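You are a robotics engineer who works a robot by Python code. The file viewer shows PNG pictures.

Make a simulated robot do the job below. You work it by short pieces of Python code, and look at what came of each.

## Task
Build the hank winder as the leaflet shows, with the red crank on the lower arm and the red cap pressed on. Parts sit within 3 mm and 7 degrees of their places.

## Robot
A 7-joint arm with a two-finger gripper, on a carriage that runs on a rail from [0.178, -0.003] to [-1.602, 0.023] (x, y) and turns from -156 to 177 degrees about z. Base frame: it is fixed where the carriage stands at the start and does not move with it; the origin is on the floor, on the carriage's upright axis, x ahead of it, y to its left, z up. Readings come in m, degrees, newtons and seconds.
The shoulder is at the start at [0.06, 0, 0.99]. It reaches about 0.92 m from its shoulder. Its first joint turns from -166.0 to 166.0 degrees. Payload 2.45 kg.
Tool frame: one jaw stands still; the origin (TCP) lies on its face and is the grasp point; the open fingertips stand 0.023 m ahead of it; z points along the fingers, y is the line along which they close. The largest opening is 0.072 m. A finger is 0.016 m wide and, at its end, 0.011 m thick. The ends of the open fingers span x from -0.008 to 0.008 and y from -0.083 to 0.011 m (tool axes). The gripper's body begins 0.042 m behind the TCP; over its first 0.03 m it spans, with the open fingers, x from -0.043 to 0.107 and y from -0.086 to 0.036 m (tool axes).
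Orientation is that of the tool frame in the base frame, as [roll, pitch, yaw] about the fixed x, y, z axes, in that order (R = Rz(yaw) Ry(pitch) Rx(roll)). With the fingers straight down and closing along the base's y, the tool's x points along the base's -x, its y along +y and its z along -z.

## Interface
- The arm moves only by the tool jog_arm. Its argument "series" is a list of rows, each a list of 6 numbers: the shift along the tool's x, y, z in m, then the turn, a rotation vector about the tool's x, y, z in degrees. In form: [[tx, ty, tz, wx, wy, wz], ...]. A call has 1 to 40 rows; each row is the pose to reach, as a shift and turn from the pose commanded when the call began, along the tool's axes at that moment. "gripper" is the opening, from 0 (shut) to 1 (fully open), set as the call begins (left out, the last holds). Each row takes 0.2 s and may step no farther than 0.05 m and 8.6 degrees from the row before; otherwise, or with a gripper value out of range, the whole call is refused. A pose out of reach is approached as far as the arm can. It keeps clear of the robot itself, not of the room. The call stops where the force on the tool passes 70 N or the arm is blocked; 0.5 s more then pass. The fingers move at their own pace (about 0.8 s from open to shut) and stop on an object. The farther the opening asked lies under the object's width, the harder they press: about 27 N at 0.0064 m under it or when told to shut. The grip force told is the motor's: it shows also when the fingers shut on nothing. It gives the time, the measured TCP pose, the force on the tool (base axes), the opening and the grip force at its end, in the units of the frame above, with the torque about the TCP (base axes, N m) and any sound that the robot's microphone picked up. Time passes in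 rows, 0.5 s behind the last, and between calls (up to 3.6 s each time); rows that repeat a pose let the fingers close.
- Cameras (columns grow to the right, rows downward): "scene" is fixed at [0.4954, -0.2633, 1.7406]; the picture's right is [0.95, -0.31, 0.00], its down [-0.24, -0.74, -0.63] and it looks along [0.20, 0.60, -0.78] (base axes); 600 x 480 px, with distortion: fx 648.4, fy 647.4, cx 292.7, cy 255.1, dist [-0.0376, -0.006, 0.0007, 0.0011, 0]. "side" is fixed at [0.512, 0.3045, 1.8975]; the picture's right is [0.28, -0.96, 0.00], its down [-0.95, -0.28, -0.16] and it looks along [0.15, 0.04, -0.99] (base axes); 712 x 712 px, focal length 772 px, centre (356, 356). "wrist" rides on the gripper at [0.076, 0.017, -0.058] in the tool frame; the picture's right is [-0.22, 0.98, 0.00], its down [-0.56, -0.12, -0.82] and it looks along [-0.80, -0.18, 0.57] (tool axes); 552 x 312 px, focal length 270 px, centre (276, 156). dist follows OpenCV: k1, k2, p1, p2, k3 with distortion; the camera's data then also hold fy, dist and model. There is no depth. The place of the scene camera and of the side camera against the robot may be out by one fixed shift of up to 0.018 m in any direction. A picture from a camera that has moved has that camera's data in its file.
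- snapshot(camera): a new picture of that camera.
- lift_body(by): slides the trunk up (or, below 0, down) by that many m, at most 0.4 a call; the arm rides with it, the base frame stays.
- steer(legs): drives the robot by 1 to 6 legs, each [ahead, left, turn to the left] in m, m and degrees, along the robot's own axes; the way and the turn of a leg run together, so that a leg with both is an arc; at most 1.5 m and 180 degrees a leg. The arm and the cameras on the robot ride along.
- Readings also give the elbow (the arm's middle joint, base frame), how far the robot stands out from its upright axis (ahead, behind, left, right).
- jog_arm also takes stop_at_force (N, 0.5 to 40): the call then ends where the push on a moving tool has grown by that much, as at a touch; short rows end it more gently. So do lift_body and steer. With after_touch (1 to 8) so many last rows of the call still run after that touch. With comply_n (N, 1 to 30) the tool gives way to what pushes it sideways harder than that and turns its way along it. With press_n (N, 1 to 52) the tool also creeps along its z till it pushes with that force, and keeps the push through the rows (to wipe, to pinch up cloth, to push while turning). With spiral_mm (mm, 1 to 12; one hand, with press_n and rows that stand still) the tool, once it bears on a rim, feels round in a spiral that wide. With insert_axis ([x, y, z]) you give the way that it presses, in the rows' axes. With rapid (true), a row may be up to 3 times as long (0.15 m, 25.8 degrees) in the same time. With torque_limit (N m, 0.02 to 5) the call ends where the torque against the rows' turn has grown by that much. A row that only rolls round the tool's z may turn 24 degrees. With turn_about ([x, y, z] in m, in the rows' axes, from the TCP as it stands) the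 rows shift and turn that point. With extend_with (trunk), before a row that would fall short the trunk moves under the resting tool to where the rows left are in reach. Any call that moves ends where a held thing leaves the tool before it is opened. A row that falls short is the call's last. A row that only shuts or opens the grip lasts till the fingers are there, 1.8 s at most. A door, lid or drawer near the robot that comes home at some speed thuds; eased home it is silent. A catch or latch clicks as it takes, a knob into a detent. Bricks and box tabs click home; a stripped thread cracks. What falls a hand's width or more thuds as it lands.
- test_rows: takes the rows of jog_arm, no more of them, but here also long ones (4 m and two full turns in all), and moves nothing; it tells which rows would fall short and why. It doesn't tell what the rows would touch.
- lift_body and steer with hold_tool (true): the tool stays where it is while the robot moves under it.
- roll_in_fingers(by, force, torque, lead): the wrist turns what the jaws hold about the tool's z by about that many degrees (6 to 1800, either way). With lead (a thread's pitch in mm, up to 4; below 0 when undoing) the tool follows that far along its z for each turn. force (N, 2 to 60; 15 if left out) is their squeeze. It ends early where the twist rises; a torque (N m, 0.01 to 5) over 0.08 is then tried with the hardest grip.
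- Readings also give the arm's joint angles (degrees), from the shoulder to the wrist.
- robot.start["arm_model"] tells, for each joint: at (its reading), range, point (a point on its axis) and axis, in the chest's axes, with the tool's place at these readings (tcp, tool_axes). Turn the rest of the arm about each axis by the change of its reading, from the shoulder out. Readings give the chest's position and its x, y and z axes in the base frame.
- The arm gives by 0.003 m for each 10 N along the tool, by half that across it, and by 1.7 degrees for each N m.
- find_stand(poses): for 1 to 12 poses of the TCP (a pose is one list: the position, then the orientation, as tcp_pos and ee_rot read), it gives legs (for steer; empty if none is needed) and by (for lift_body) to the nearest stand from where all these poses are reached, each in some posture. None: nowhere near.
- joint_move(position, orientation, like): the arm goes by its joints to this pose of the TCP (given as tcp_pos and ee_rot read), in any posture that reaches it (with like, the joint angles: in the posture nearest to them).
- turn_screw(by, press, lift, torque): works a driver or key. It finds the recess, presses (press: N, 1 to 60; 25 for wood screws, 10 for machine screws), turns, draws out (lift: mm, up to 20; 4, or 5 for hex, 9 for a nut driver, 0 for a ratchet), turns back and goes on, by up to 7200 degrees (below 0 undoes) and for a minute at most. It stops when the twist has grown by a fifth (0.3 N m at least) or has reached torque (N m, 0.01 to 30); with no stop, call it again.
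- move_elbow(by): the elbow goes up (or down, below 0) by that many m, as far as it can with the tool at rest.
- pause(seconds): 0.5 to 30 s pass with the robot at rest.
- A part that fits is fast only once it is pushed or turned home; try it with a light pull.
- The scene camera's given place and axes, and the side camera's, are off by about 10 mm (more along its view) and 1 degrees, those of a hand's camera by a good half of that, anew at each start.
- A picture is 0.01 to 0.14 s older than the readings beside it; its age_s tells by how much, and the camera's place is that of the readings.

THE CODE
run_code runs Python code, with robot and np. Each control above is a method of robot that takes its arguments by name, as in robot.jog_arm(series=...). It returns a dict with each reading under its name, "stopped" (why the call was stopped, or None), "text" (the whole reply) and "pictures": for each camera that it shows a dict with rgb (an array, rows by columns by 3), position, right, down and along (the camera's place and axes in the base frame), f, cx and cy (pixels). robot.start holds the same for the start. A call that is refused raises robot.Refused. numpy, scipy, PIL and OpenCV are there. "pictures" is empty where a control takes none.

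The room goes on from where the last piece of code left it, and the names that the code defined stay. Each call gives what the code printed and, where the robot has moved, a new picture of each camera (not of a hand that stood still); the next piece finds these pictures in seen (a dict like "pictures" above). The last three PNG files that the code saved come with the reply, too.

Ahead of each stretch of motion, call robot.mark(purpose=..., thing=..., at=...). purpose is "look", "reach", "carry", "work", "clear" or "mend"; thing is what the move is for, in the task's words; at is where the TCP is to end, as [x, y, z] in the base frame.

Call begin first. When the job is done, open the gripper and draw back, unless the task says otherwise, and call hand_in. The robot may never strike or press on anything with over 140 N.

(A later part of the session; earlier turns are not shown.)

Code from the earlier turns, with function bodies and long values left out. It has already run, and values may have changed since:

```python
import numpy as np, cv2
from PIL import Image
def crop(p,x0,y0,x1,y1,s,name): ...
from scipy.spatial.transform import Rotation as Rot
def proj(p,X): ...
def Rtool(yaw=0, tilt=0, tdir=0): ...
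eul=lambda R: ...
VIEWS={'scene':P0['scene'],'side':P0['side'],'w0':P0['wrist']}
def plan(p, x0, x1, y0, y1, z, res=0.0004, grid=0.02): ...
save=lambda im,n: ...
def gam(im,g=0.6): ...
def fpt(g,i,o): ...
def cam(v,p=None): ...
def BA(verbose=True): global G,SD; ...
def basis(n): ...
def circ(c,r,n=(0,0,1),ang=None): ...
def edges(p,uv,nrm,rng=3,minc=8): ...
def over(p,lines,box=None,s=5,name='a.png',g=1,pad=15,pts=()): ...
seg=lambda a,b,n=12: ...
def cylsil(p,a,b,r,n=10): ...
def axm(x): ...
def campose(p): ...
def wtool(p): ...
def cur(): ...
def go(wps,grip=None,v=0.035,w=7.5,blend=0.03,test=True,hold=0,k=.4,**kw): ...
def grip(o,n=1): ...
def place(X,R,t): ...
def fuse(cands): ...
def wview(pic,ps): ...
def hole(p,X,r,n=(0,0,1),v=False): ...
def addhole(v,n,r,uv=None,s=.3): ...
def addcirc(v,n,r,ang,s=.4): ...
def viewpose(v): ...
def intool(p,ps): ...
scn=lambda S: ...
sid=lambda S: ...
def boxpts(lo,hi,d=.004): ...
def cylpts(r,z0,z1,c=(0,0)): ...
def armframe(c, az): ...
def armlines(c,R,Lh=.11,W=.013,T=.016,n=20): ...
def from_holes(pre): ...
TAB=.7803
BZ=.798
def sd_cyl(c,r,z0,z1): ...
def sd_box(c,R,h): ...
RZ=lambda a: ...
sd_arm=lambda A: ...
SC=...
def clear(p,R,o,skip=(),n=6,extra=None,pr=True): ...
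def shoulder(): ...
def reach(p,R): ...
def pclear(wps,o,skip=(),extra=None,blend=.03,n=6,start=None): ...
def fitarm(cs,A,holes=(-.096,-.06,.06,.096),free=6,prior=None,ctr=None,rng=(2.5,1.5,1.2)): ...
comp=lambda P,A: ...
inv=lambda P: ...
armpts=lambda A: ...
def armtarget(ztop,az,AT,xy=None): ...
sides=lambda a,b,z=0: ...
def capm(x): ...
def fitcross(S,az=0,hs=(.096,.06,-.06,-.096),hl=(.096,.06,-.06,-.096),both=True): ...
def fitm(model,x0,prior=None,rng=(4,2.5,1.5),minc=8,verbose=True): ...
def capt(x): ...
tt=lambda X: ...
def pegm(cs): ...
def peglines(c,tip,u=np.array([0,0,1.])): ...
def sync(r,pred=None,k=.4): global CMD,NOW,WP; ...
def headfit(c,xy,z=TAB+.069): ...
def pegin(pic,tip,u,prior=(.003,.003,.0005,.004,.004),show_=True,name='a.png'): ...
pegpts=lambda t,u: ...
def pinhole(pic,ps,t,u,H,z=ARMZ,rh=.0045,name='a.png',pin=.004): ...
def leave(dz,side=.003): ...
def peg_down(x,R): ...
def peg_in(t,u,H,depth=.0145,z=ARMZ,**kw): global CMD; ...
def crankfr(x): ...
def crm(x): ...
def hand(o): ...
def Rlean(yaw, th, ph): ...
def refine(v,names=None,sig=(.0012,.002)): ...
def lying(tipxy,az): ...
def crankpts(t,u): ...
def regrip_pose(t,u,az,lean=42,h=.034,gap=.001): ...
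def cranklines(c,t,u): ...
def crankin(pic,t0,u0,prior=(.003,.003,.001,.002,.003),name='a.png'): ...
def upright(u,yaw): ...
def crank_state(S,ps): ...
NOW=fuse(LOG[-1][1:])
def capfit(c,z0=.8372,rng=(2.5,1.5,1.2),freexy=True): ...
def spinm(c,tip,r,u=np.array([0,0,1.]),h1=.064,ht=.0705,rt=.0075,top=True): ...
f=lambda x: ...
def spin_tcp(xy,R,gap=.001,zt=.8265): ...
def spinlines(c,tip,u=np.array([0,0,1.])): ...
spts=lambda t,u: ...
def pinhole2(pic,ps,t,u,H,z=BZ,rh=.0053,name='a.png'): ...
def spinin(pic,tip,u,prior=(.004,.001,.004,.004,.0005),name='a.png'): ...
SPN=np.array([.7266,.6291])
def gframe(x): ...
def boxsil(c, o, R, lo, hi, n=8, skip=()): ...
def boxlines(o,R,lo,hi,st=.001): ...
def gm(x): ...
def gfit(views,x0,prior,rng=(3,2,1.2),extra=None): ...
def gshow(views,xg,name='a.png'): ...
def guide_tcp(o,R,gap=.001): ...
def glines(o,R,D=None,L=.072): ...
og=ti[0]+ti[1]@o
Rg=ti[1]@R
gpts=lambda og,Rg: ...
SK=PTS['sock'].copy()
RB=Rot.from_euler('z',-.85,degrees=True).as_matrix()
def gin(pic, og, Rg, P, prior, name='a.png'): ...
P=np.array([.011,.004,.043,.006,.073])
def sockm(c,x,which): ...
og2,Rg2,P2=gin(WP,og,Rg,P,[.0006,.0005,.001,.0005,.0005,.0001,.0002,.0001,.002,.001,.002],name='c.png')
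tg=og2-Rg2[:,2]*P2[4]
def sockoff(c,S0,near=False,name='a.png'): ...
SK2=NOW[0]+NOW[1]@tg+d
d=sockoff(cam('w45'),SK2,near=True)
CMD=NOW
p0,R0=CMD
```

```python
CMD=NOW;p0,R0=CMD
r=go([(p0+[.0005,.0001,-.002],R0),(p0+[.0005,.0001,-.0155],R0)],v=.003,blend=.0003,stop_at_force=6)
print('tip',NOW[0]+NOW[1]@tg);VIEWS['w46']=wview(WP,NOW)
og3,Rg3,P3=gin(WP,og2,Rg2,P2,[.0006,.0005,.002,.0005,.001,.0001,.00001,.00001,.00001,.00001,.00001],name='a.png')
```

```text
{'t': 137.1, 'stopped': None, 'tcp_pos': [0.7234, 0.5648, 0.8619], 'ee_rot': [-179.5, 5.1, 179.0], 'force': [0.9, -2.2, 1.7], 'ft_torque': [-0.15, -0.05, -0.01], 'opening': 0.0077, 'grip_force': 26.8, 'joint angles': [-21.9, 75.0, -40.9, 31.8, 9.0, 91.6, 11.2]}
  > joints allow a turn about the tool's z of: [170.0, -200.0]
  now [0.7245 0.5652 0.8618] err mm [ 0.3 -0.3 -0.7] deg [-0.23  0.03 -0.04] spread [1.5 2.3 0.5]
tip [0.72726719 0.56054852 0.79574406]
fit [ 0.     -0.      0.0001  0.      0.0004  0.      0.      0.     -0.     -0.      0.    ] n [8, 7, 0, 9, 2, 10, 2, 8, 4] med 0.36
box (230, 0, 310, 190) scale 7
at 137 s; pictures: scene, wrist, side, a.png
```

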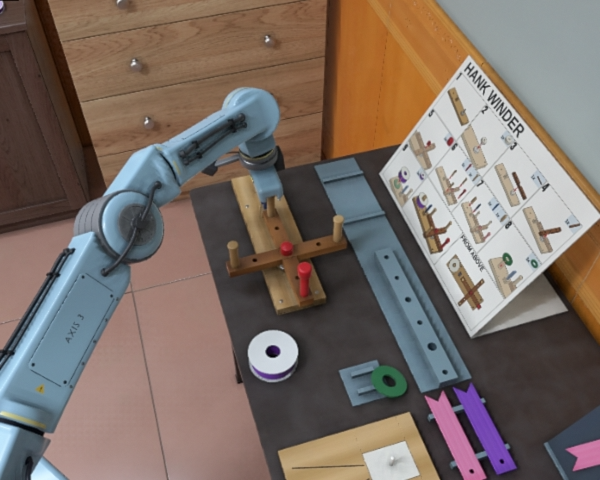

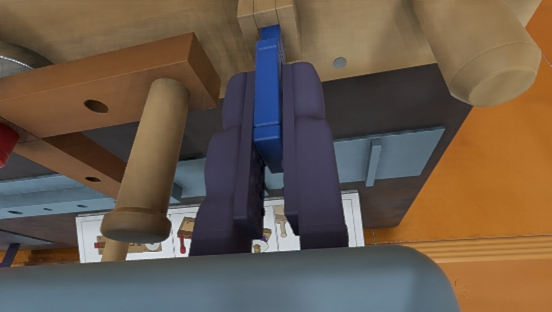

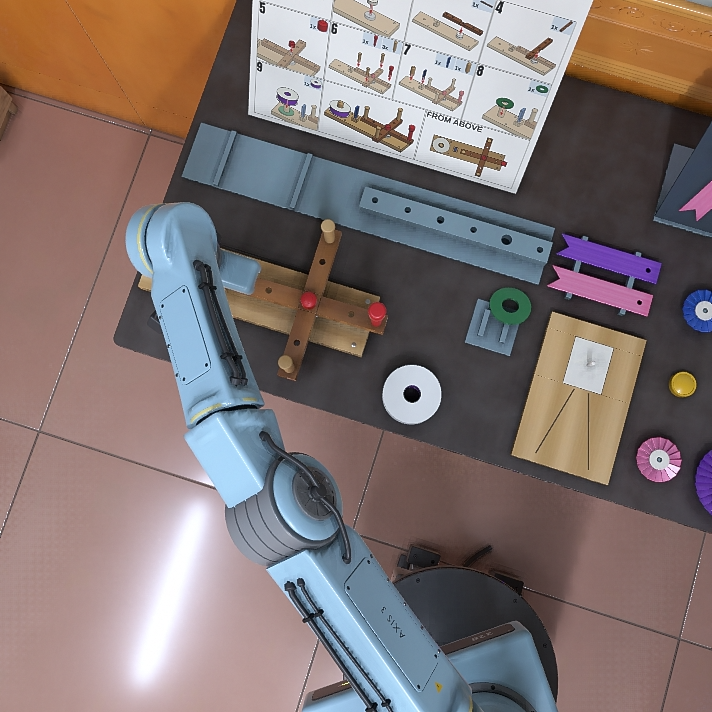

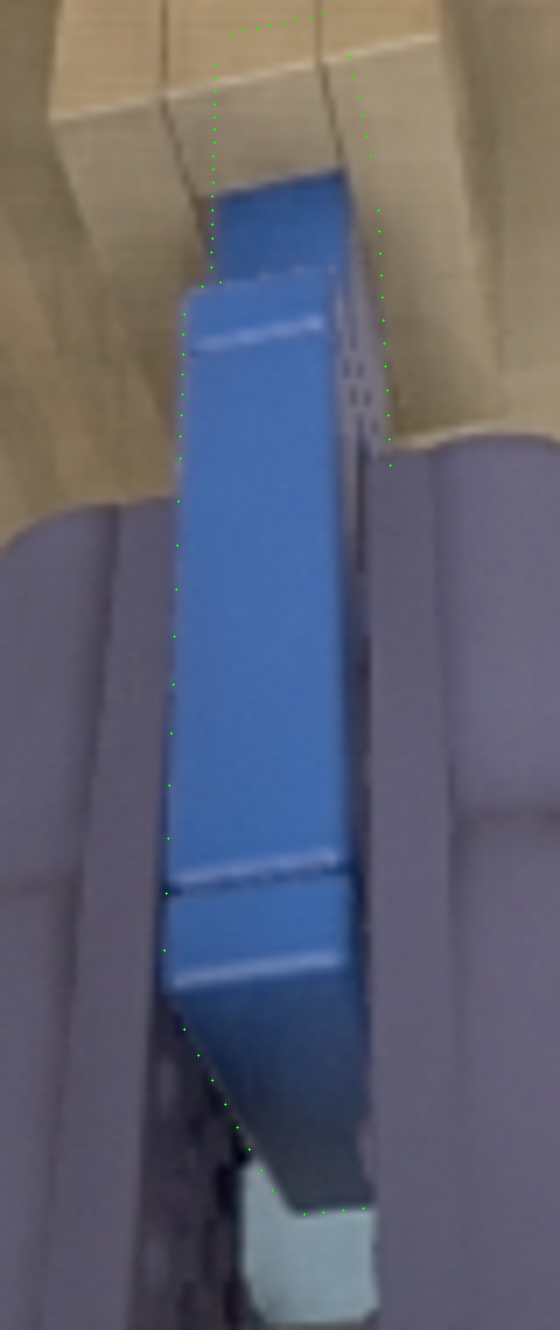

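```python
clear(NOW[0],NOW[1],.0135,n=4)
robot.mark(purpose='clear',thing='blue guide',at=(CMD[0]+[0,0,.04]).tolist())
grip(.0135)
og4,Rg4,P4=gin(WP,og3,Rg3,P2,[.001,.002,.003,.002,.002,.002,.00001,.00001,.00001,.00001,.00001],name='a.png')
print(og3,og4,NOW[0]+NOW[1]@og4,eul(NOW[1]@Rg4))
```

```text
reach 0.7234 [(6.8, 'mov', 'peg1'), (7.5, 'mov', 'lo'), (11.7, 'block', 'peg1'), (24.2, 'fix', 'sock')]
{'t': 137.8, 'stopped': None, 'tcp_pos': [0.7238, 0.5663, 0.862], 'ee_rot': [179.9, 5.3, 178.9], 'force': [0.3, 0.5, 0.2], 'ft_torque': [-0.01, 0.02, -0.01], 'opening': 0.0133, 'grip_force': 0.1, 'joint angles': [-22.3, 74.6, -40.7, 33.1, 9.7, 90.2, 11.4]}
  > mean force: [0.47, -0.35, 0.44]
  > joints allow a turn about the tool's z of: [170.0, -200.0]
  now [0.7239 0.5663 0.862 ] err mm [-0.7  1.2 -0.2] deg [ 0.41 -0.13 -0.06] spread [0.7 1.9 2. ]
fit [ 0.0004 -0.0012  0.0002  0.0011 -0.001  -0.0012 -0.     -0.     -0.     -0.      0.    ] n [1, 2, 1, 3, 0, 0, 0, 0, 0] med 0.24
box (230, 0, 310, 190) scale 7
[-0.00313278 -0.00397566 -0.00731371] [-0.00350786 -0.00522028 -0.00743849] [0.72665516 0.56100112 0.86970049] [0.5293669054465837, -0.767762783551931, -1.5709019028303217]
at 138 s; pictures: scene, wrist, side, a.png
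```

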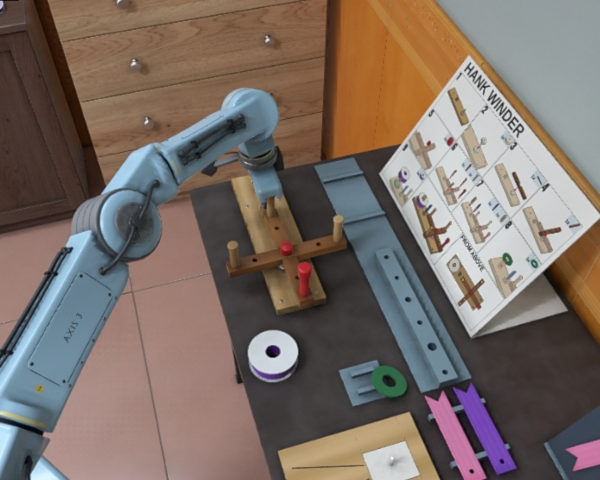

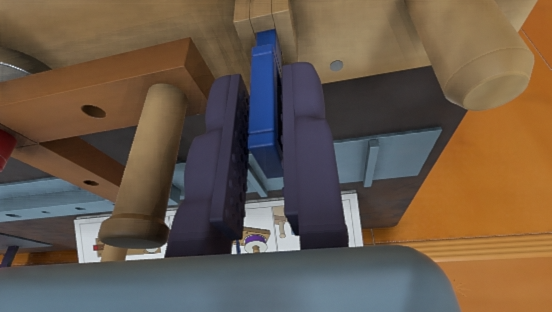

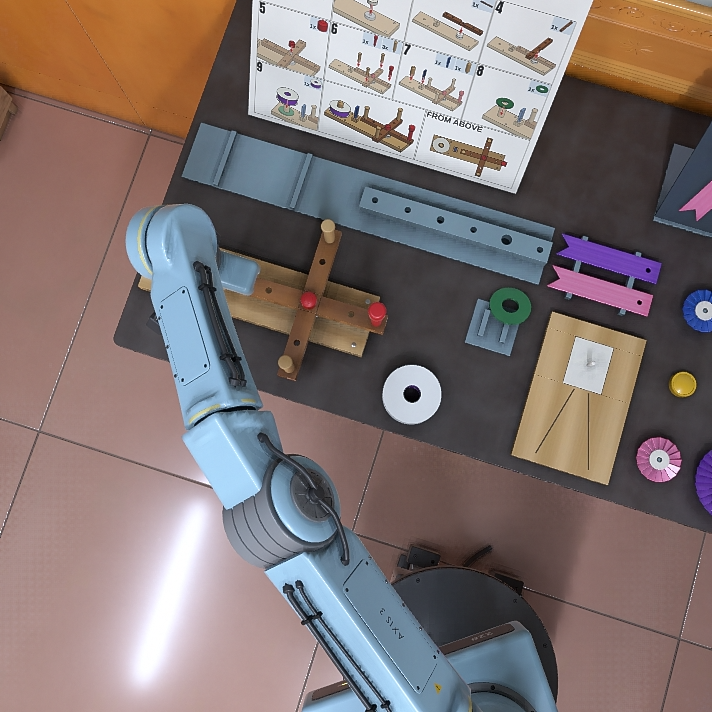

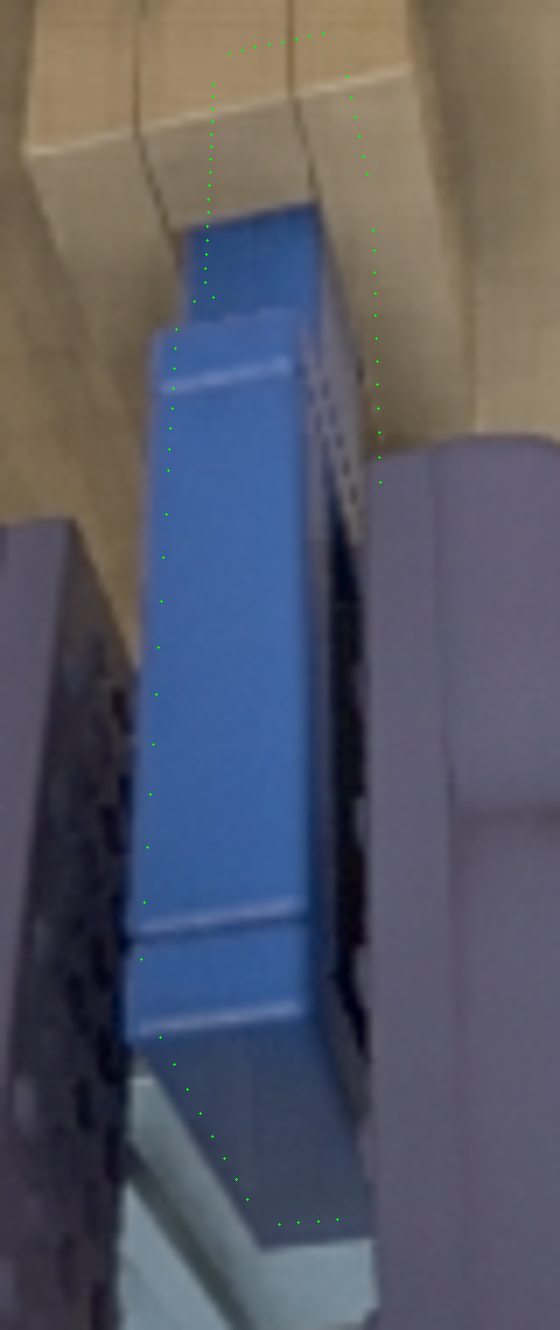

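```python
SC['guide']=sd_box(np.array([.7266,.5608,.849]),RB,[.011,.004,.022])
S47={k:seen[k] for k in('scene','side')}
F0=np.array([.812,.150,.79]);ims=[]
vs={'scene':scn(S47),'side':sid(S47)};vs.update({k:cam(k) for k in VIEWS if k[0]=='w'})
fv={}
for k,c_ in vs.items():
    dd=F0-c_['position'];q=proj(c_,F0)[0];Hh,W=c_['rgb'].shape[:2]
    if dd@c_['along']>0 and -10<q[0]<W+10 and -10<q[1]<Hh+10:
        D=dd@c_['along'];h=min(190,int(c_['f']*.06/D)+3);print(k,q.round(0),round(D,3),'az %.0f el %.0f'%(np.degrees(np.arctan2(dd[1],dd[0])),np.degrees(np.arcsin(-dd[2]/np.linalg.norm(dd)))));fv[k]=c_
        im=np.pad(c_['rgb'],((200,200),(200,200),(0,0)))[int(q[1])+200-h:int(q[1])+200+h,int(q[0])+200-h:int(q[0])+200+h]
        im=np.array(Image.fromarray(gam(im,.7)).resize((400,400),Image.BICUBIC));cv2.putText(im,k,(3,15),0,.6,(255,255,0),1);ims.append(im)
while len(ims)%4: ims.append(ims[0]*0)
save(np.vstack([np.hstack(ims[i:i+4]) for i in range(0,len(ims),4)]),'a.png')
```

```text
scene [389. 381.] 1.052 az 55 el 61
side [511. 305.] 1.117 az -26 el 74
w0 [490. 111.] 0.507 az 35 el 34
w1 [260.  57.] 0.415 az 17 el 55
w2 [180. 144.] 0.271 az -2 el 35
w4 [152. 231.] 0.206 az -2 el 18
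w14 [ 67. 113.] 0.326 az -48 el 13
w32 [ 72. 169.] 0.137 az 33 el 26
w33 [ 71. 169.] 0.137 az 33 el 26
w34 [ 22. 130.] 0.117 az -5 el 38
w36 [35. 83.] 0.196 az 25 el 32
at 138 s; pictures: a.png
```

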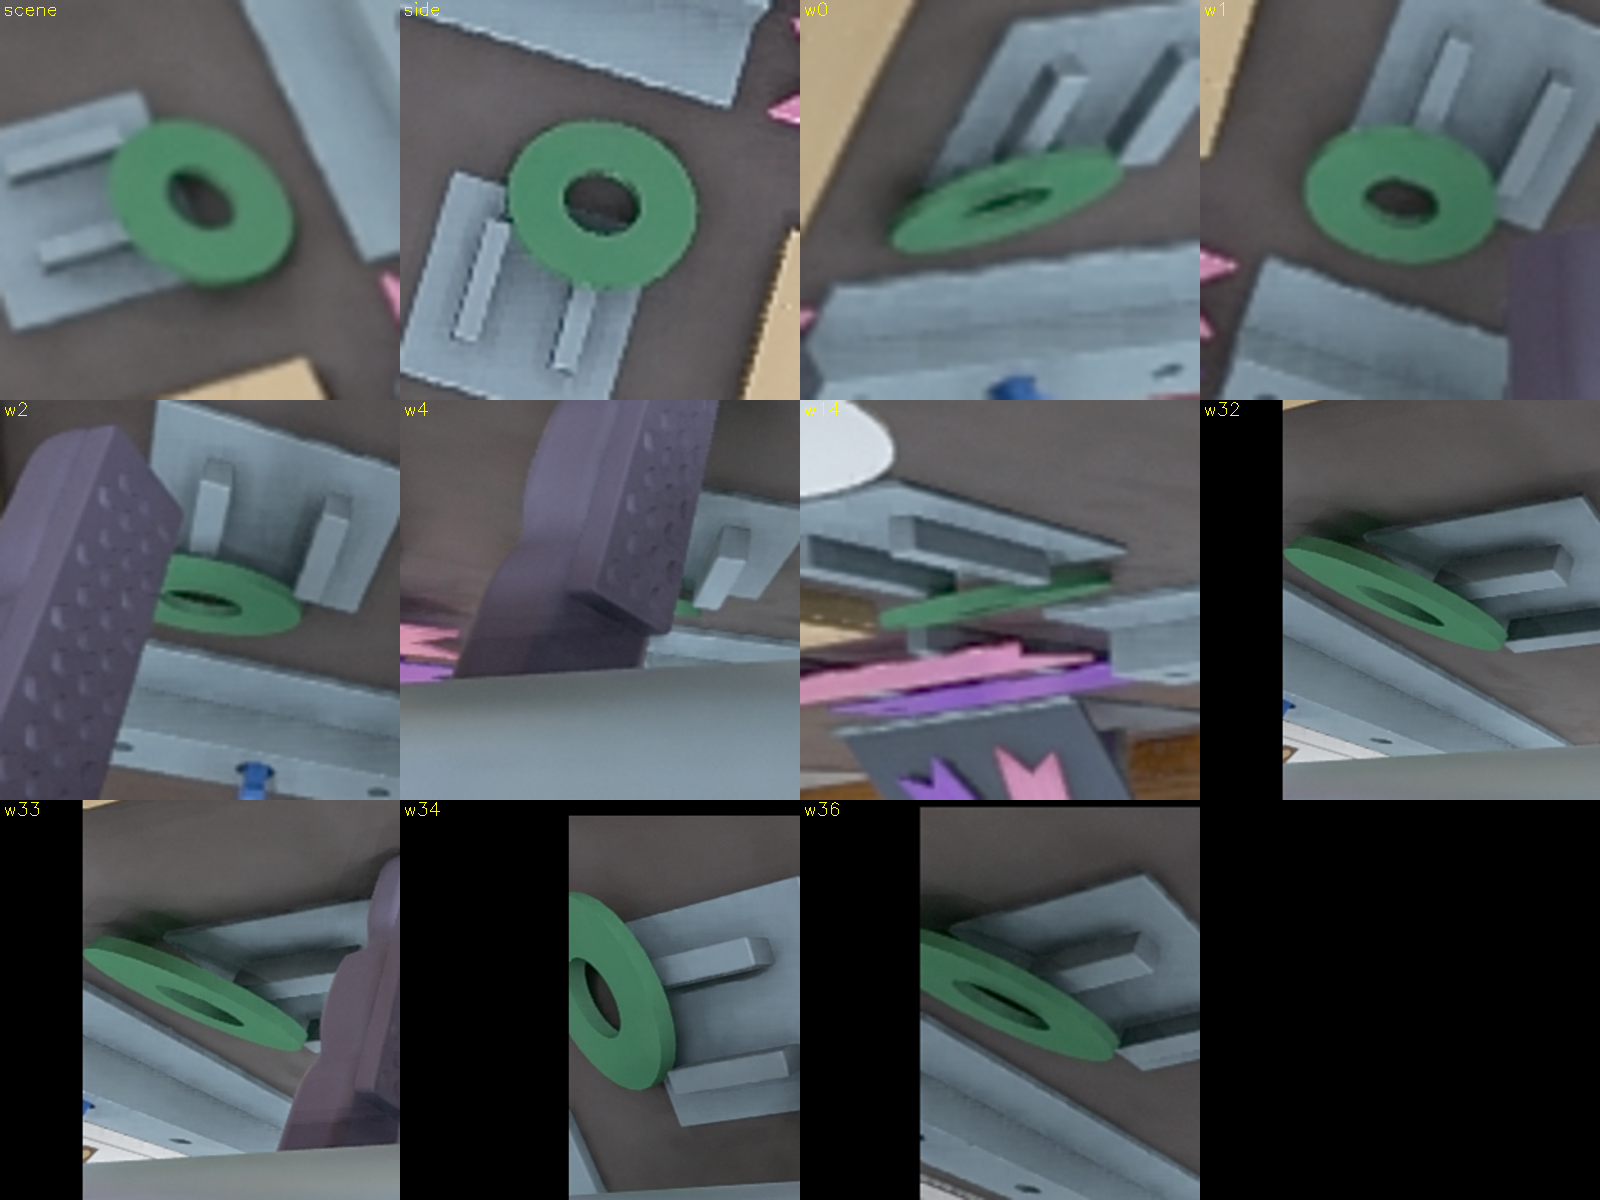

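```python
def rframe(x):
    n=np.array([x[3]*10,x[4]*10,1.]);n/=np.linalg.norm(n);return np.array(x[:3]),n
def ringsets(c_,cen,n,ro,ri,th,step=6):
    # which (angle, side) points make the outer and inner outline in this view
    out=[];a=np.arange(0,360,step);u_,v_,_=basis(n);rad=np.cos(np.radians(a))[:,None]*u_+np.sin(np.radians(a))[:,None]*v_
    s=1 if (c_['position']-cen)@n>0 else -1
    for r,sg in((ro,1),(ri,-1)):
        facing=((c_['position']-(cen+r*rad))*rad).sum(1)*sg>0
        for f,side in((facing,-s),(~facing,s)):
            idx=np.where(f)[0]
            if len(idx)<4: continue
            br=np.where(np.diff(idx)>1)[0];idx=np.r_[idx[br[0]+1:],idx[:br[0]+1]] if len(br) else idx
            k=2 if sg==1 else 5
            if len(idx)>2*k+2: out.append((sg,side,a[idx[k:-k]]))
    return out
def ringfit(views,x0,prior,inner=(),rng=(3,2,1.2),frame=rframe):
    cen,n=frame(x0);E=[(c_,sg,side,a) for i,c_ in enumerate(views) for sg,side,a in ringsets(c_,cen,n,*x0[5:8]) if sg==1 or i in inner]
    def m(x):
        cen,n=frame(x);return [(c_,circ(cen+n*side*x[7]/2,x[5] if sg==1 else x[6],n,a)) for c_,sg,side,a in E]
    return fitm(m,x0,prior=prior,rng=rng,minc=6,verbose=False)
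def ringlines(cen,n,ro,ri,th): return [circ(cen+n*s*th/2,r,n,np.arange(0,360,6 if r==ro else 12)) for s in(1,-1) for r in(ro,ri)]
vv=[fv[k] for k in('scene','side','w1','w34','w0','w32','w36','w2')]
xf=np.array([.812,.150,.79,.03,-.02,.03,.012,.004])
for rg in((5,3),(3,2,1.2),(2,1.2)): xf=ringfit(vv[:7],xf,[.004,.004,.004,.01,.01,.001,.001,.001],inner=(0,1,2,3),rng=rg)
cf,nf=rframe(xf);print(xf.round(4),nf.round(3),'tilt',np.degrees(np.arccos(nf[2])),'down az',np.degrees(np.arctan2(nf[1],nf[0])),'lowest',cf[2]-xf[5]*np.hypot(*nf[:2])-xf[7]/2*nf[2])
def mosaic(views,L,cen,half,name='a.png',sz=400,g=.7,cols=4):
    ims=[]
    for c_ in views:
        q=proj(c_,cen)[0].astype(int);h=min(190,int(c_['f']*half/((cen-c_['position'])@c_['along']))+3)
        im=np.pad(c_['rgb'],((400,400),(400,400),(0,0)))[q[1]+400-h:q[1]+400+h,q[0]+400-h:q[0]+400+h];s=sz/(2*h)
        im=np.array(Image.fromarray(gam(im,g)).resize((sz,sz),Image.BICUBIC))
        for X in L:
            for p in (proj(c_,X)-q+h)*s-.5:
                if np.abs(p).max()<1e4: cv2.circle(im,(int(round(p[0])),int(round(p[1]))),1,(255,0,255),-1)
        ims.append(im)
    while len(ims)%cols: ims.append(ims[0]*0)
    save(np.vstack([np.hstack(ims[i:i+cols]) for i in range(0,len(ims),cols)]),name)
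mosaic(vv,ringlines(cf,nf,*xf[5:8]),cf,.045,sz=450)
save(plan(fv['side'],.73,.89,.09,.21,.7915,res=.00015,grid=.01),'b.png')
```

```text
[0.8109 0.15   0.79   0.0315 0.0065 0.0298 0.0125 0.0043] [0.3   0.062 0.952] tilt 17.819918993881267 down az 11.601088463100796 lowest 0.7788699479595436
at 138 s; pictures: a.png, b.png
```

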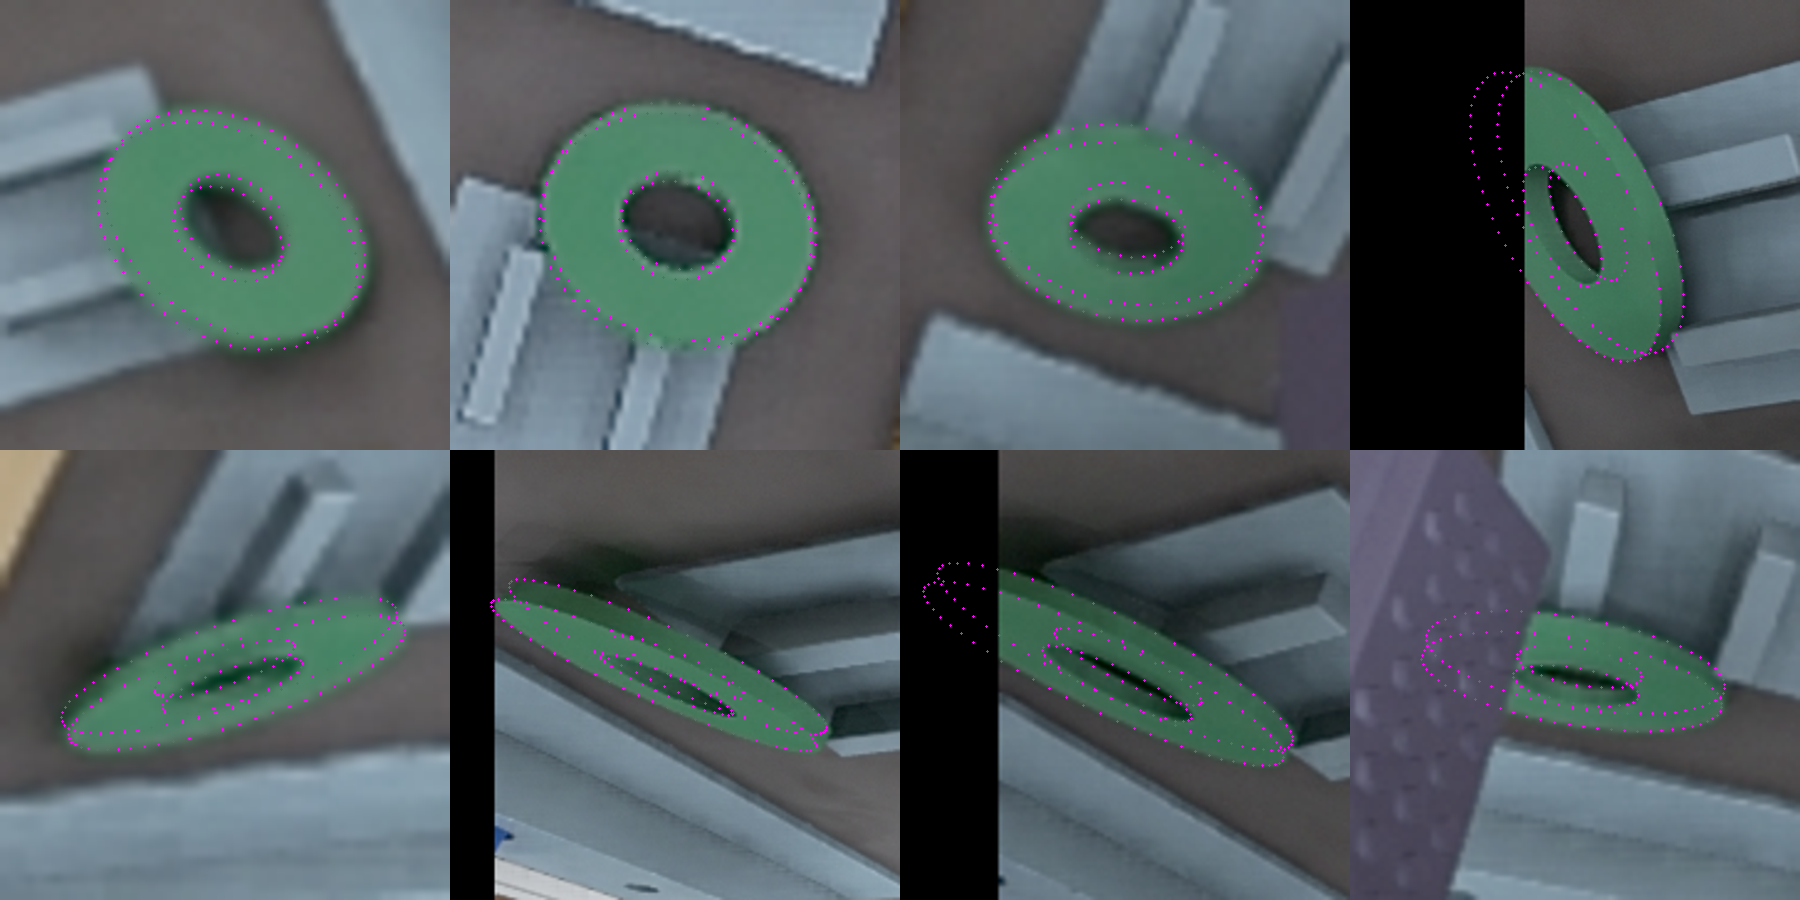

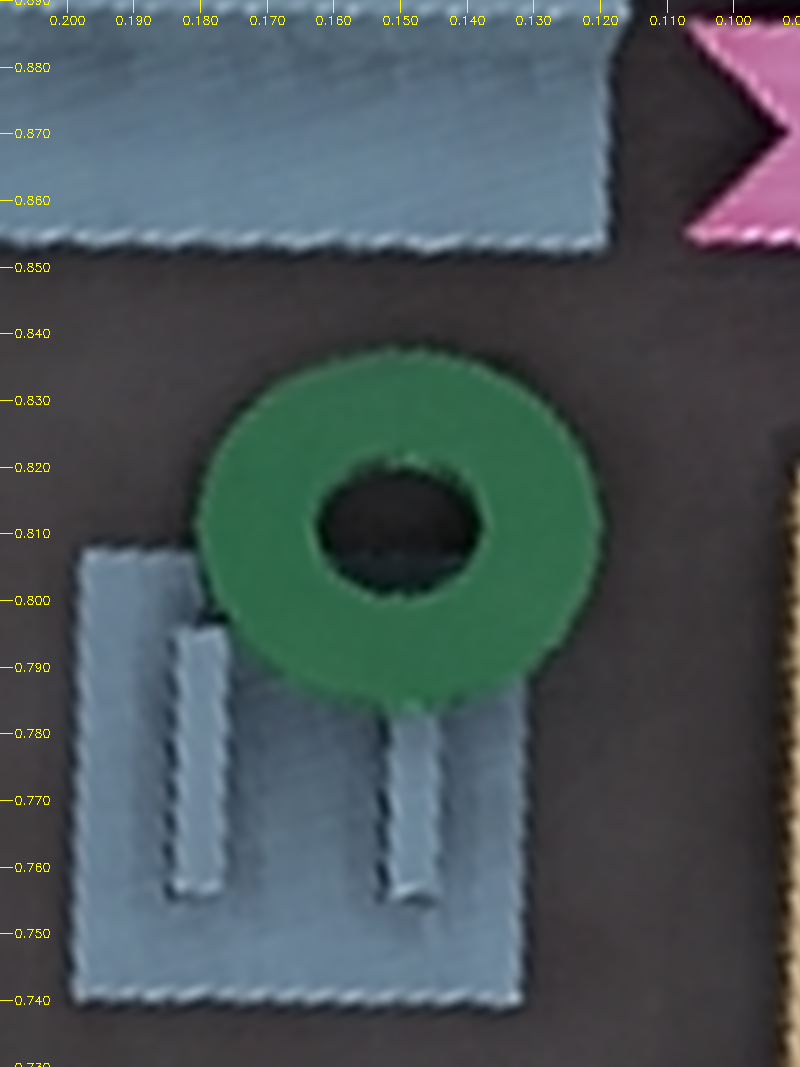

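```python
SC.pop('frails',None);SC.pop('fstand',None)
SC['fstand']=sd_box(np.array([.774,.165,.7818]),np.eye(3),[.034,.0335,.0015])
SC['fr1']=sd_box(np.array([.776,.1802,.787]),np.eye(3),[.0205,.004,.0065]);SC['fr2']=sd_box(np.array([.776,.1478,.787]),np.eye(3),[.0205,.004,.0065])
cf=cf+[0,0,.0007]
def ring_grasp(cen,n,az,lean):
    y=np.array([np.cos(np.radians(az)),np.sin(np.radians(az)),0]);y[2]=-(y@n)/n[2];y/=np.linalg.norm(y)
    x=np.cross(y,-n);R0=np.c_[x,y,-n];return R0@Rot.from_rotvec([0,-np.radians(lean),0]).as_matrix()
RF=ring_grasp(cf,nf,93,20);print(eul(RF),RF.T@nf, Rtool(50,20,50).T@[0,0,1])
tf=np.array([0,-.031,.0192]);pf_=place(cf,RF,tf);print(pf_);clear(pf_,RF,.07,skip=('felt',))
tf2=np.array([0,-.0292,.0192])
rpts=lambda t,n:np.vstack([circ(t+n*s,r,n,np.arange(0,360,15)) for s in(-.002,.002) for r in(.03,.021,.0125)])
for yaw in(60,70,80,90):
    R=Rtool(yaw,20,yaw);p=place([*SPN,BZ+.0095],R,tf2);print(yaw,p.round(4),'%.4f'%reach(p+[0,0,.07],R),end='');clear(p,R,.066,n=6)
```

```text
[-177.24529860405502, 2.384339228565116, -176.8853091382877] [-0.34202014 -0.         -0.93969262] [-0.34202014  0.         -0.93969262]
[0.8084201  0.18178251 0.80838521]
  reach 0.5972 [(1.3, 'fix', 'fstand'), (4.3, 'fix', 'table'), (4.4, 'fix', 'fr1'), (5.1, 'mov', 'rosb'), (8.2, 'mov', 'table'), (21.5, 'mov', 'fstand')]
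60 [0.698  0.638  0.8255] 0.7119  reach 0.7077 [(3.0, 'fix', 'board'), (3.0, 'mov', 'board'), (4.7, 'block', 'guide'), (12.5, 'block', 'spin'), (17.7, 'fix', 'spin'), (20.9, 'fix', 'table')]
70 [0.6969 0.6329 0.8255] 0.7099  reach 0.7057 [(3.0, 'fix', 'board'), (3.0, 'mov', 'board'), (10.3, 'block', 'guide'), (12.5, 'block', 'spin'), (14.3, 'flange', 'guide'), (17.7, 'fix', 'spin')]
80 [0.6967 0.6277 0.8255] 0.7104  reach 0.7062 [(3.0, 'fix', 'board'), (3.0, 'mov', 'board'), (8.6, 'flange', 'guide'), (12.5, 'block', 'spin'), (14.4, 'block', 'guide'), (17.7, 'fix', 'spin')]
90 [0.6974 0.6225 0.8255] 0.7134  reach 0.7092 [(3.0, 'fix', 'board'), (3.0, 'mov', 'board'), (5.1, 'flange', 'guide'), (12.5, 'block', 'spin'), (16.6, 'block', 'guide'), (17.7, 'fix', 'spin')]
at 138 s; pictures: none, as the robot has not moved
```

```python
Rs=Rot.from_euler('z',-.6,degrees=True).as_matrix()
def platem(x,views):
    o=np.array([x[0],x[1],x[2]]);return [(c_,seg(o+Rs@np.array(a),o+Rs@np.array(b),10)) for c_ in views for a,b in(([-x[3],-.028,0],[-x[3],.028,0]),([-.028,-x[4],0],[.005,-x[4],0]),([-.028,x[4],0],[.028,x[4],0]))]
xp=fitm(lambda x:platem(x,[fv[k] for k in('side','scene','w1','w36','w32','w14')]),[.775,.165,.7825,.034,.0335],prior=[.003]*5,rng=(3,2,1.2),minc=5)
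L=boxlines(np.r_[xp[:2],0],Rs,[-xp[3],-xp[4],TAB],[xp[3],xp[4],xp[2]],.003)+boxlines(np.array([.776,.1802,0]),Rs,[-.02,-.0035,xp[2]],[.02,.0035,.7925],.003)+boxlines(np.array([.776,.1478,0]),Rs,[-.02,-.0035,xp[2]],[.02,.0035,.7925],.003)
mosaic([fv[k] for k in('w32','w36','w34','w14','w2','side')],L,np.array([.78,.16,.785]),.055,sz=600,cols=3)
```

```text
fit [0.7753 0.1641 0.7819 0.0337 0.0339] n [10, 10, 10, 10, 10, 10, 10, 10, 10, 10, 10, 10, 4, 5, 3, 2, 2, 10] med 0.33
at 138 s; pictures: a.png
```

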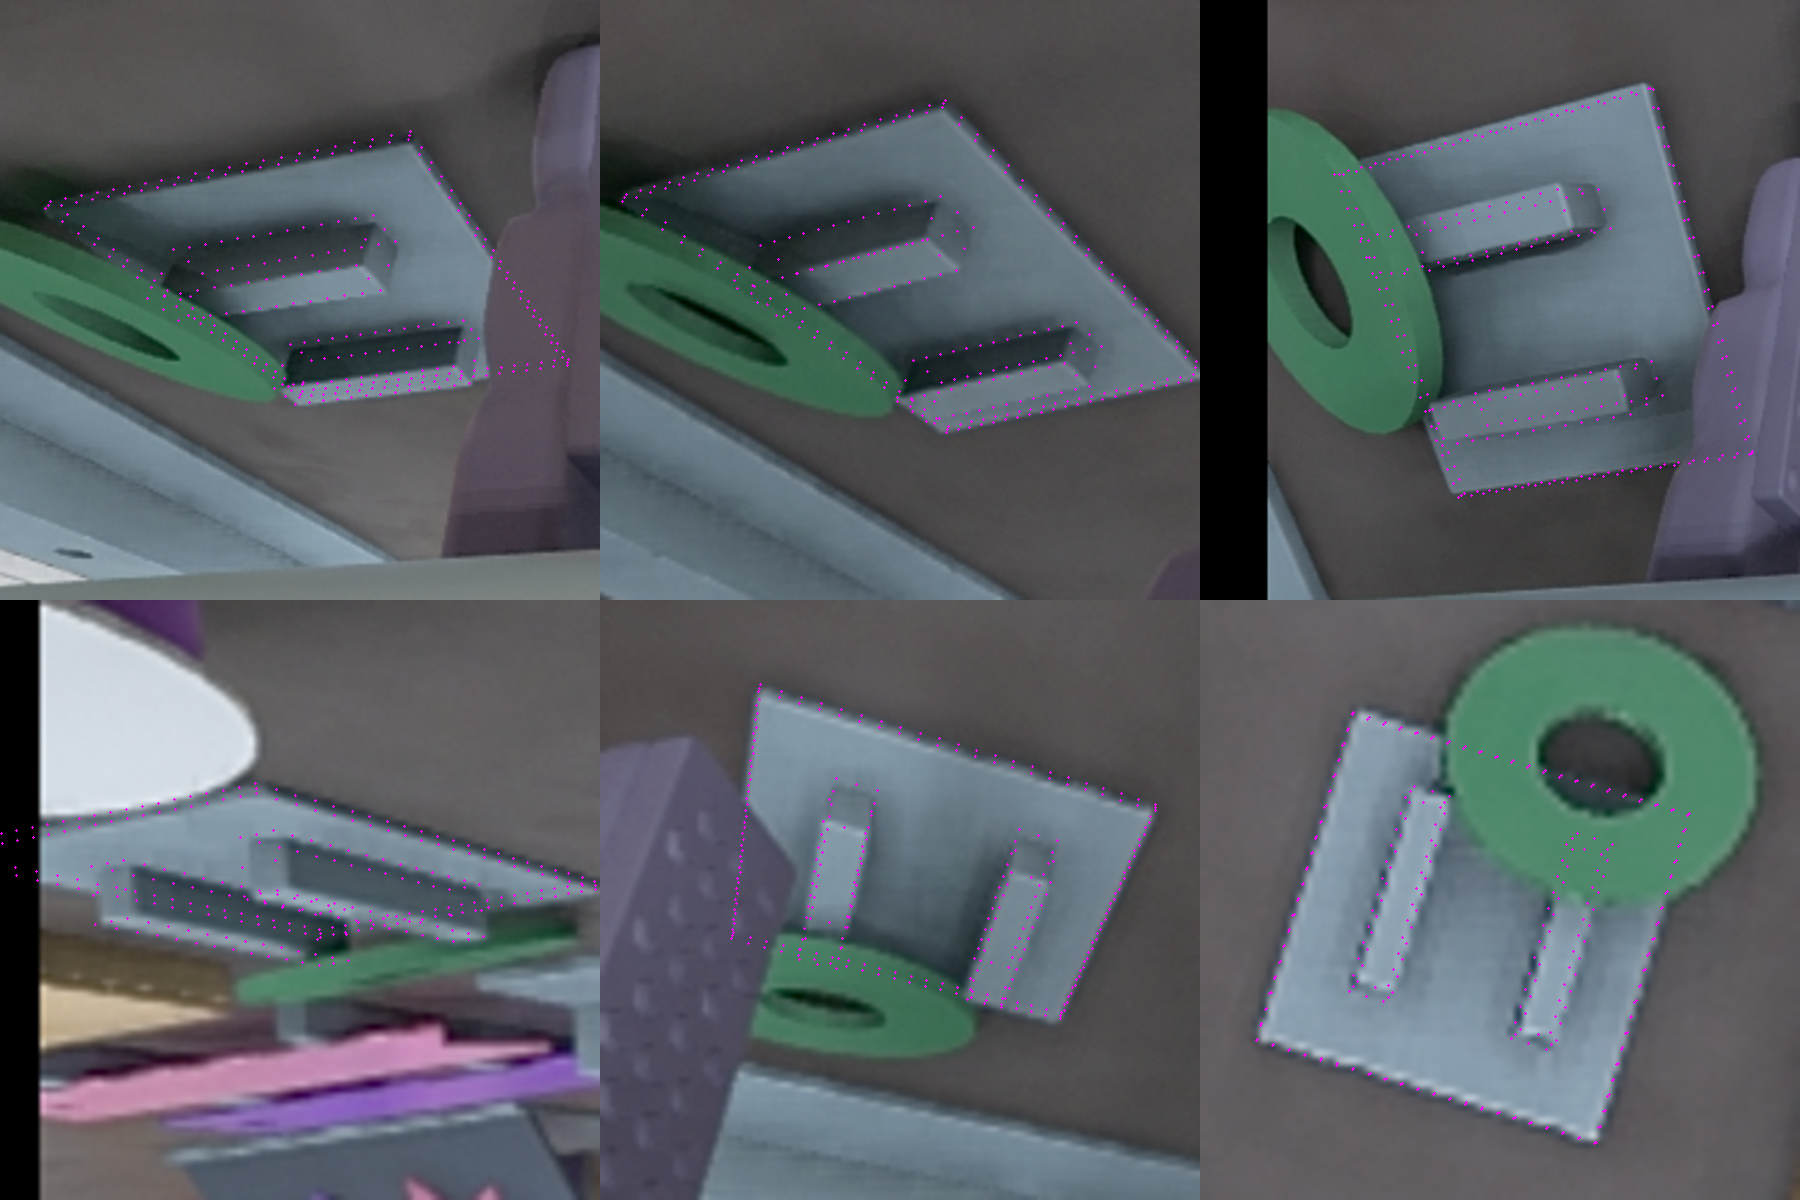

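```python
SC['fstand']=sd_box(np.array([.7753,.1641,.7813]),np.eye(3),[.034,.034,.001])
SC['fr1']=sd_box(np.array([.776,.1802,.787]),np.eye(3),[.0198,.0037,.0053]);SC['fr2']=sd_box(np.array([.776,.1478,.787]),np.eye(3),[.0198,.0037,.0053])
cf[2]=.7903
RF=ring_grasp(cf,nf,96,20);tf=np.array([0,-.031,.0195]);pf_=place(cf,RF,tf);print(pf_,eul(RF));clear(pf_,RF,.067,skip=('felt',))
CMD=NOW;p0,R0=CMD
w1_=[(p0+[0,.0008,.004],R0),(p0+[0,.0008,.04],Rtool(-1,7,-1)),(p0+[.002,-.001,.07],Rtool(-1,11,-1))]
pclear(w1_,.0135,blend=.01)
hv=pf_+RF[:,1]*.002+[0,0,.022]
w2_=[(np.array([.745,.50,.955]),Rtool(0,10,0)),(np.array([.785,.33,.955]),Rtool(3,6,3)),(hv+[0,.015,.06],RF),(hv,RF)]
pclear(w2_,.067,blend=.03,start=w1_[-1])
r=go(w1_,blend=.01)
robot.mark(purpose='reach',thing='felt ring',at=pf_.tolist())
r=go(w2_,blend=.03,v=.04,grip=.067)
VIEWS['w48']=wview(WP,NOW);c=cam('w48')
xf[:3]=cf
over(c,ringlines(cf,nf,.03,.0125,.004),box=(60,0,340,160),s=4.5,g=.7);
```

```text
[0.80681733 0.18132468 0.80880303] [-178.20158696182477, 2.2668775417976086, -173.92884195705315]
  reach 0.5949 [(2.9, 'fix', 'fstand'), (3.4, 'fix', 'fr1'), (4.9, 'fix', 'table'), (7.3, 'mov', 'table'), (7.8, 'mov', 'rosb'), (17.4, 'mov', 'fstand')]
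  path: reach 0.7232 [(2.0, 'fix', 'guide'), (3.3, 'mov', 'guide'), (8.5, 'mov', 'peg1'), (11.5, 'mov', 'lo'), (15.5, 'block', 'peg1'), (28.3, 'fix', 'sock')]
  path: reach 0.7176 [(5.0, 'fix', 'felt'), (7.6, 'mov', 'felt'), (15.5, 'fix', 'fr1'), (16.6, 'mov', 'rosb'), (24.6, 'mov', 'peg1'), (24.8, 'fix', 'fstand')]
{'t': 139.0, 'stopped': None, 'tcp_pos': [0.7267, 0.564, 0.9328], 'ee_rot': [-179.9, 10.9, 178.9], 'force': [0.4, -0.7, -1.0], 'ft_torque': [0.02, 0.03, 0.0], 'opening': 0.0133, 'grip_force': 0.0, 'joint angles': [-23.8, 69.1, -43.1, 34.0, 5.8, 91.5, 11.5]}
  > joints allow a turn about the tool's z of: [170.0, -200.0]
  now [0.7272 0.5646 0.9318] err mm [ 1.8 -1.2 -0.3] deg [-0.09  0.15 -0.14] spread [1.8 2.4 1.5]
{'t': 141.9, 'stopped': None, 'tcp_pos': [0.8058, 0.1823, 0.8304], 'ee_rot': [-178.1, 2.1, -173.8], 'force': [-0.2, 0.4, -0.4], 'ft_torque': [-0.04, -0.01, 0.0], 'opening': 0.0669, 'grip_force': 0.0, 'joint angles': [1.0, 55.8, -33.1, 83.9, 18.9, 56.6, -30.4]}
  > joints allow a turn about the tool's z of: [270.0, -190.0]
  now [0.8069 0.1827 0.8304] err mm [ 0.6 -0.8 -0.4] deg [-0.08  0.15  0.16] spread [1.9 0.4 0.3]
box (60, 0, 340, 160) scale 4.5
at 142 s; pictures: scene, wrist, side, a.png
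```

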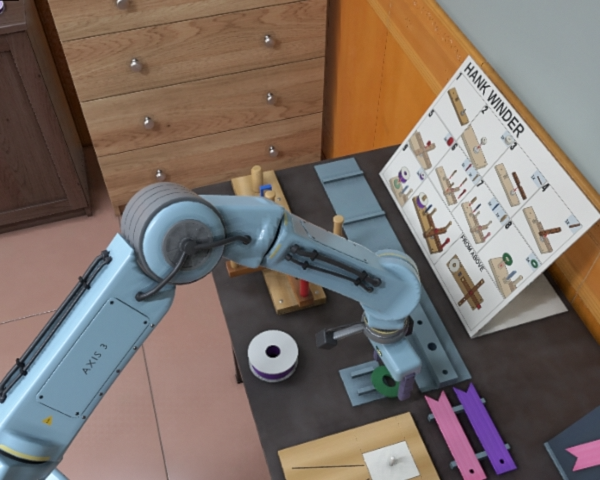

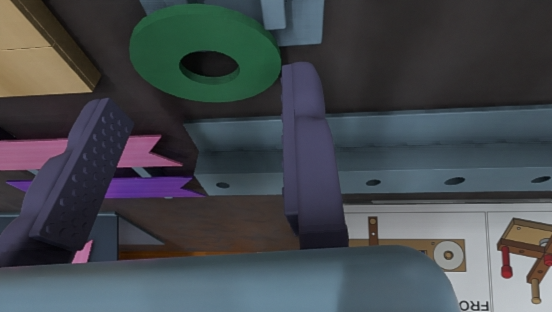

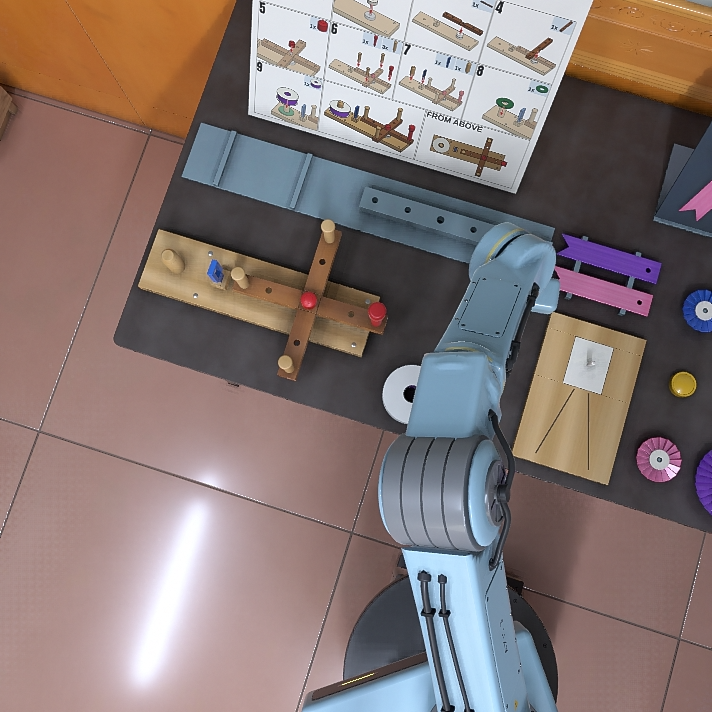

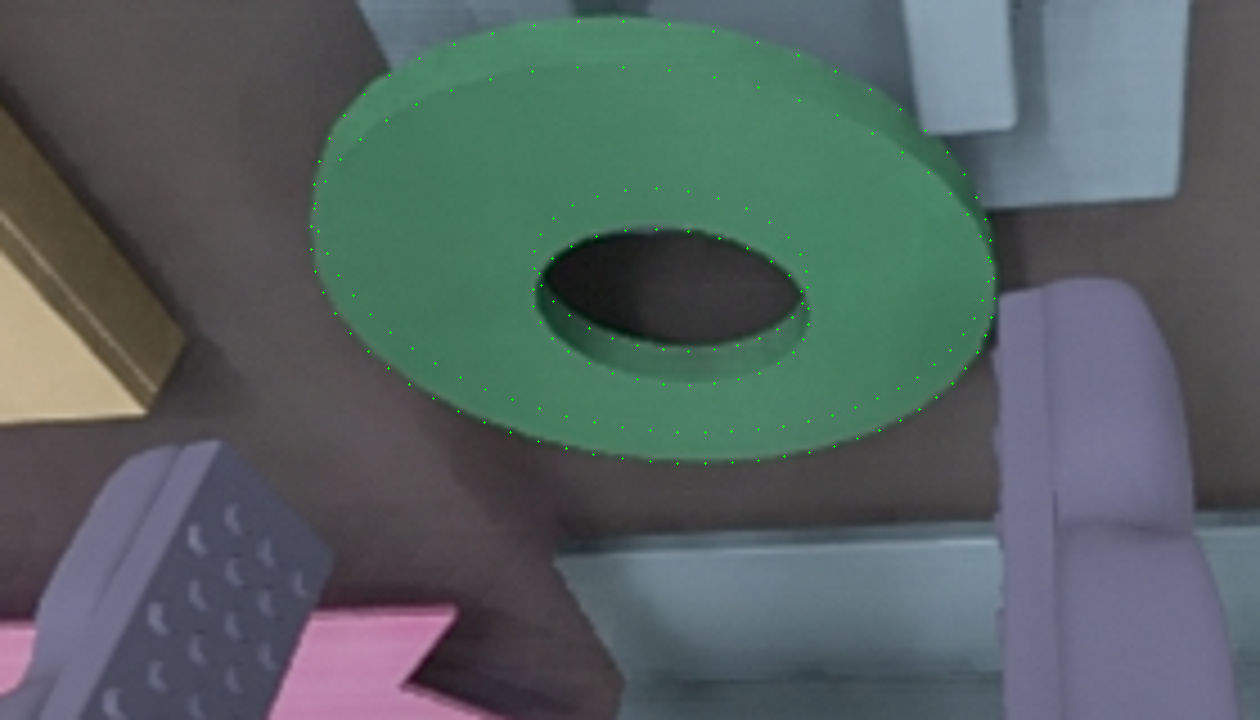

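```python
xf2=np.r_[cf,xf[3:5],.03,.0125,.004]
for rg in((3,2,1.2),(2,1.2)): xf2=ringfit([c],xf2,[.002,.002,.001,.003,.003,.0001,.0003,.0003],inner=(0,),rng=rg)
cf2,nf2=rframe(xf2);print(xf2.round(4),nf2.round(3),np.degrees(np.arccos(nf2[2])))
pf_=place(cf2,RF,tf+[-.0005,0,0]);print(pf_)
r=go([(pf_+RF[:,1]*.0015+[0,0,.008],RF),(pf_+RF[:,1]*.0012+[0,0,.001],RF),(pf_,RF)],v=.007,blend=.001,stop_at_force=3)
ti=inv(NOW);tr=ti[0]+ti[1]@cf2;nr=ti[1]@nf2
def ringin(pic,tr,nr,prior=(.002,.002,.002,.004,.004),name='a.png',rng=((4,2.5),(2,1.2))):
    ct=wtool(pic);a,b,_=basis(nr)
    def fr(x): n=nr+a*x[3]*10+b*x[4]*10;return np.array(x[:3]),n/np.linalg.norm(n)
    x=np.r_[tr,0,0,.03,.0125,.004]
    for rg in rng: x=ringfit([ct],x,list(prior)+[.00001]*3,inner=(0,),rng=rg,frame=fr)
    t,n=fr(x);over(ct,ringlines(t,n,.03,.0125,.004),box=(60,0,340,200),s=4.5,g=.7,name=name);print('ring in tool',t.round(4),n.round(3));return t,n
print(tr);tr,nr=ringin(WP,tr,nr)
```

```text
[0.8108 0.15   0.7899 0.0317 0.006  0.03   0.0124 0.0041] [0.302 0.057 0.952] 17.901860425622257
[0.80626536 0.18133432 0.80839807]
{'t': 143.3, 'stopped': None, 'tcp_pos': [0.8066, 0.1815, 0.8089], 'ee_rot': [-178.1, 2.1, -173.8], 'force': [0.2, -0.1, 0.7], 'ft_torque': [0.0, -0.04, 0.01], 'opening': 0.0669, 'grip_force': 0.1, 'joint angles': [1.6, 57.7, -32.0, 84.3, 20.6, 53.8, -30.2]}
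  > joints allow a turn about the tool's z of: [270.0, -190.0]
  now [0.8066 0.1814 0.808 ] err mm [ 0.4  0.2 -0.9] deg [-0.14  0.15  0.11] spread [1.6 1.3 2.2]
[-0.0002065  -0.03106331  0.01913127]
box (60, 0, 340, 200) scale 4.5
ring in tool [-0.0001 -0.0312  0.0187] [-0.344 -0.006 -0.939]
at 143 s; pictures: scene, wrist, side, a.png
```

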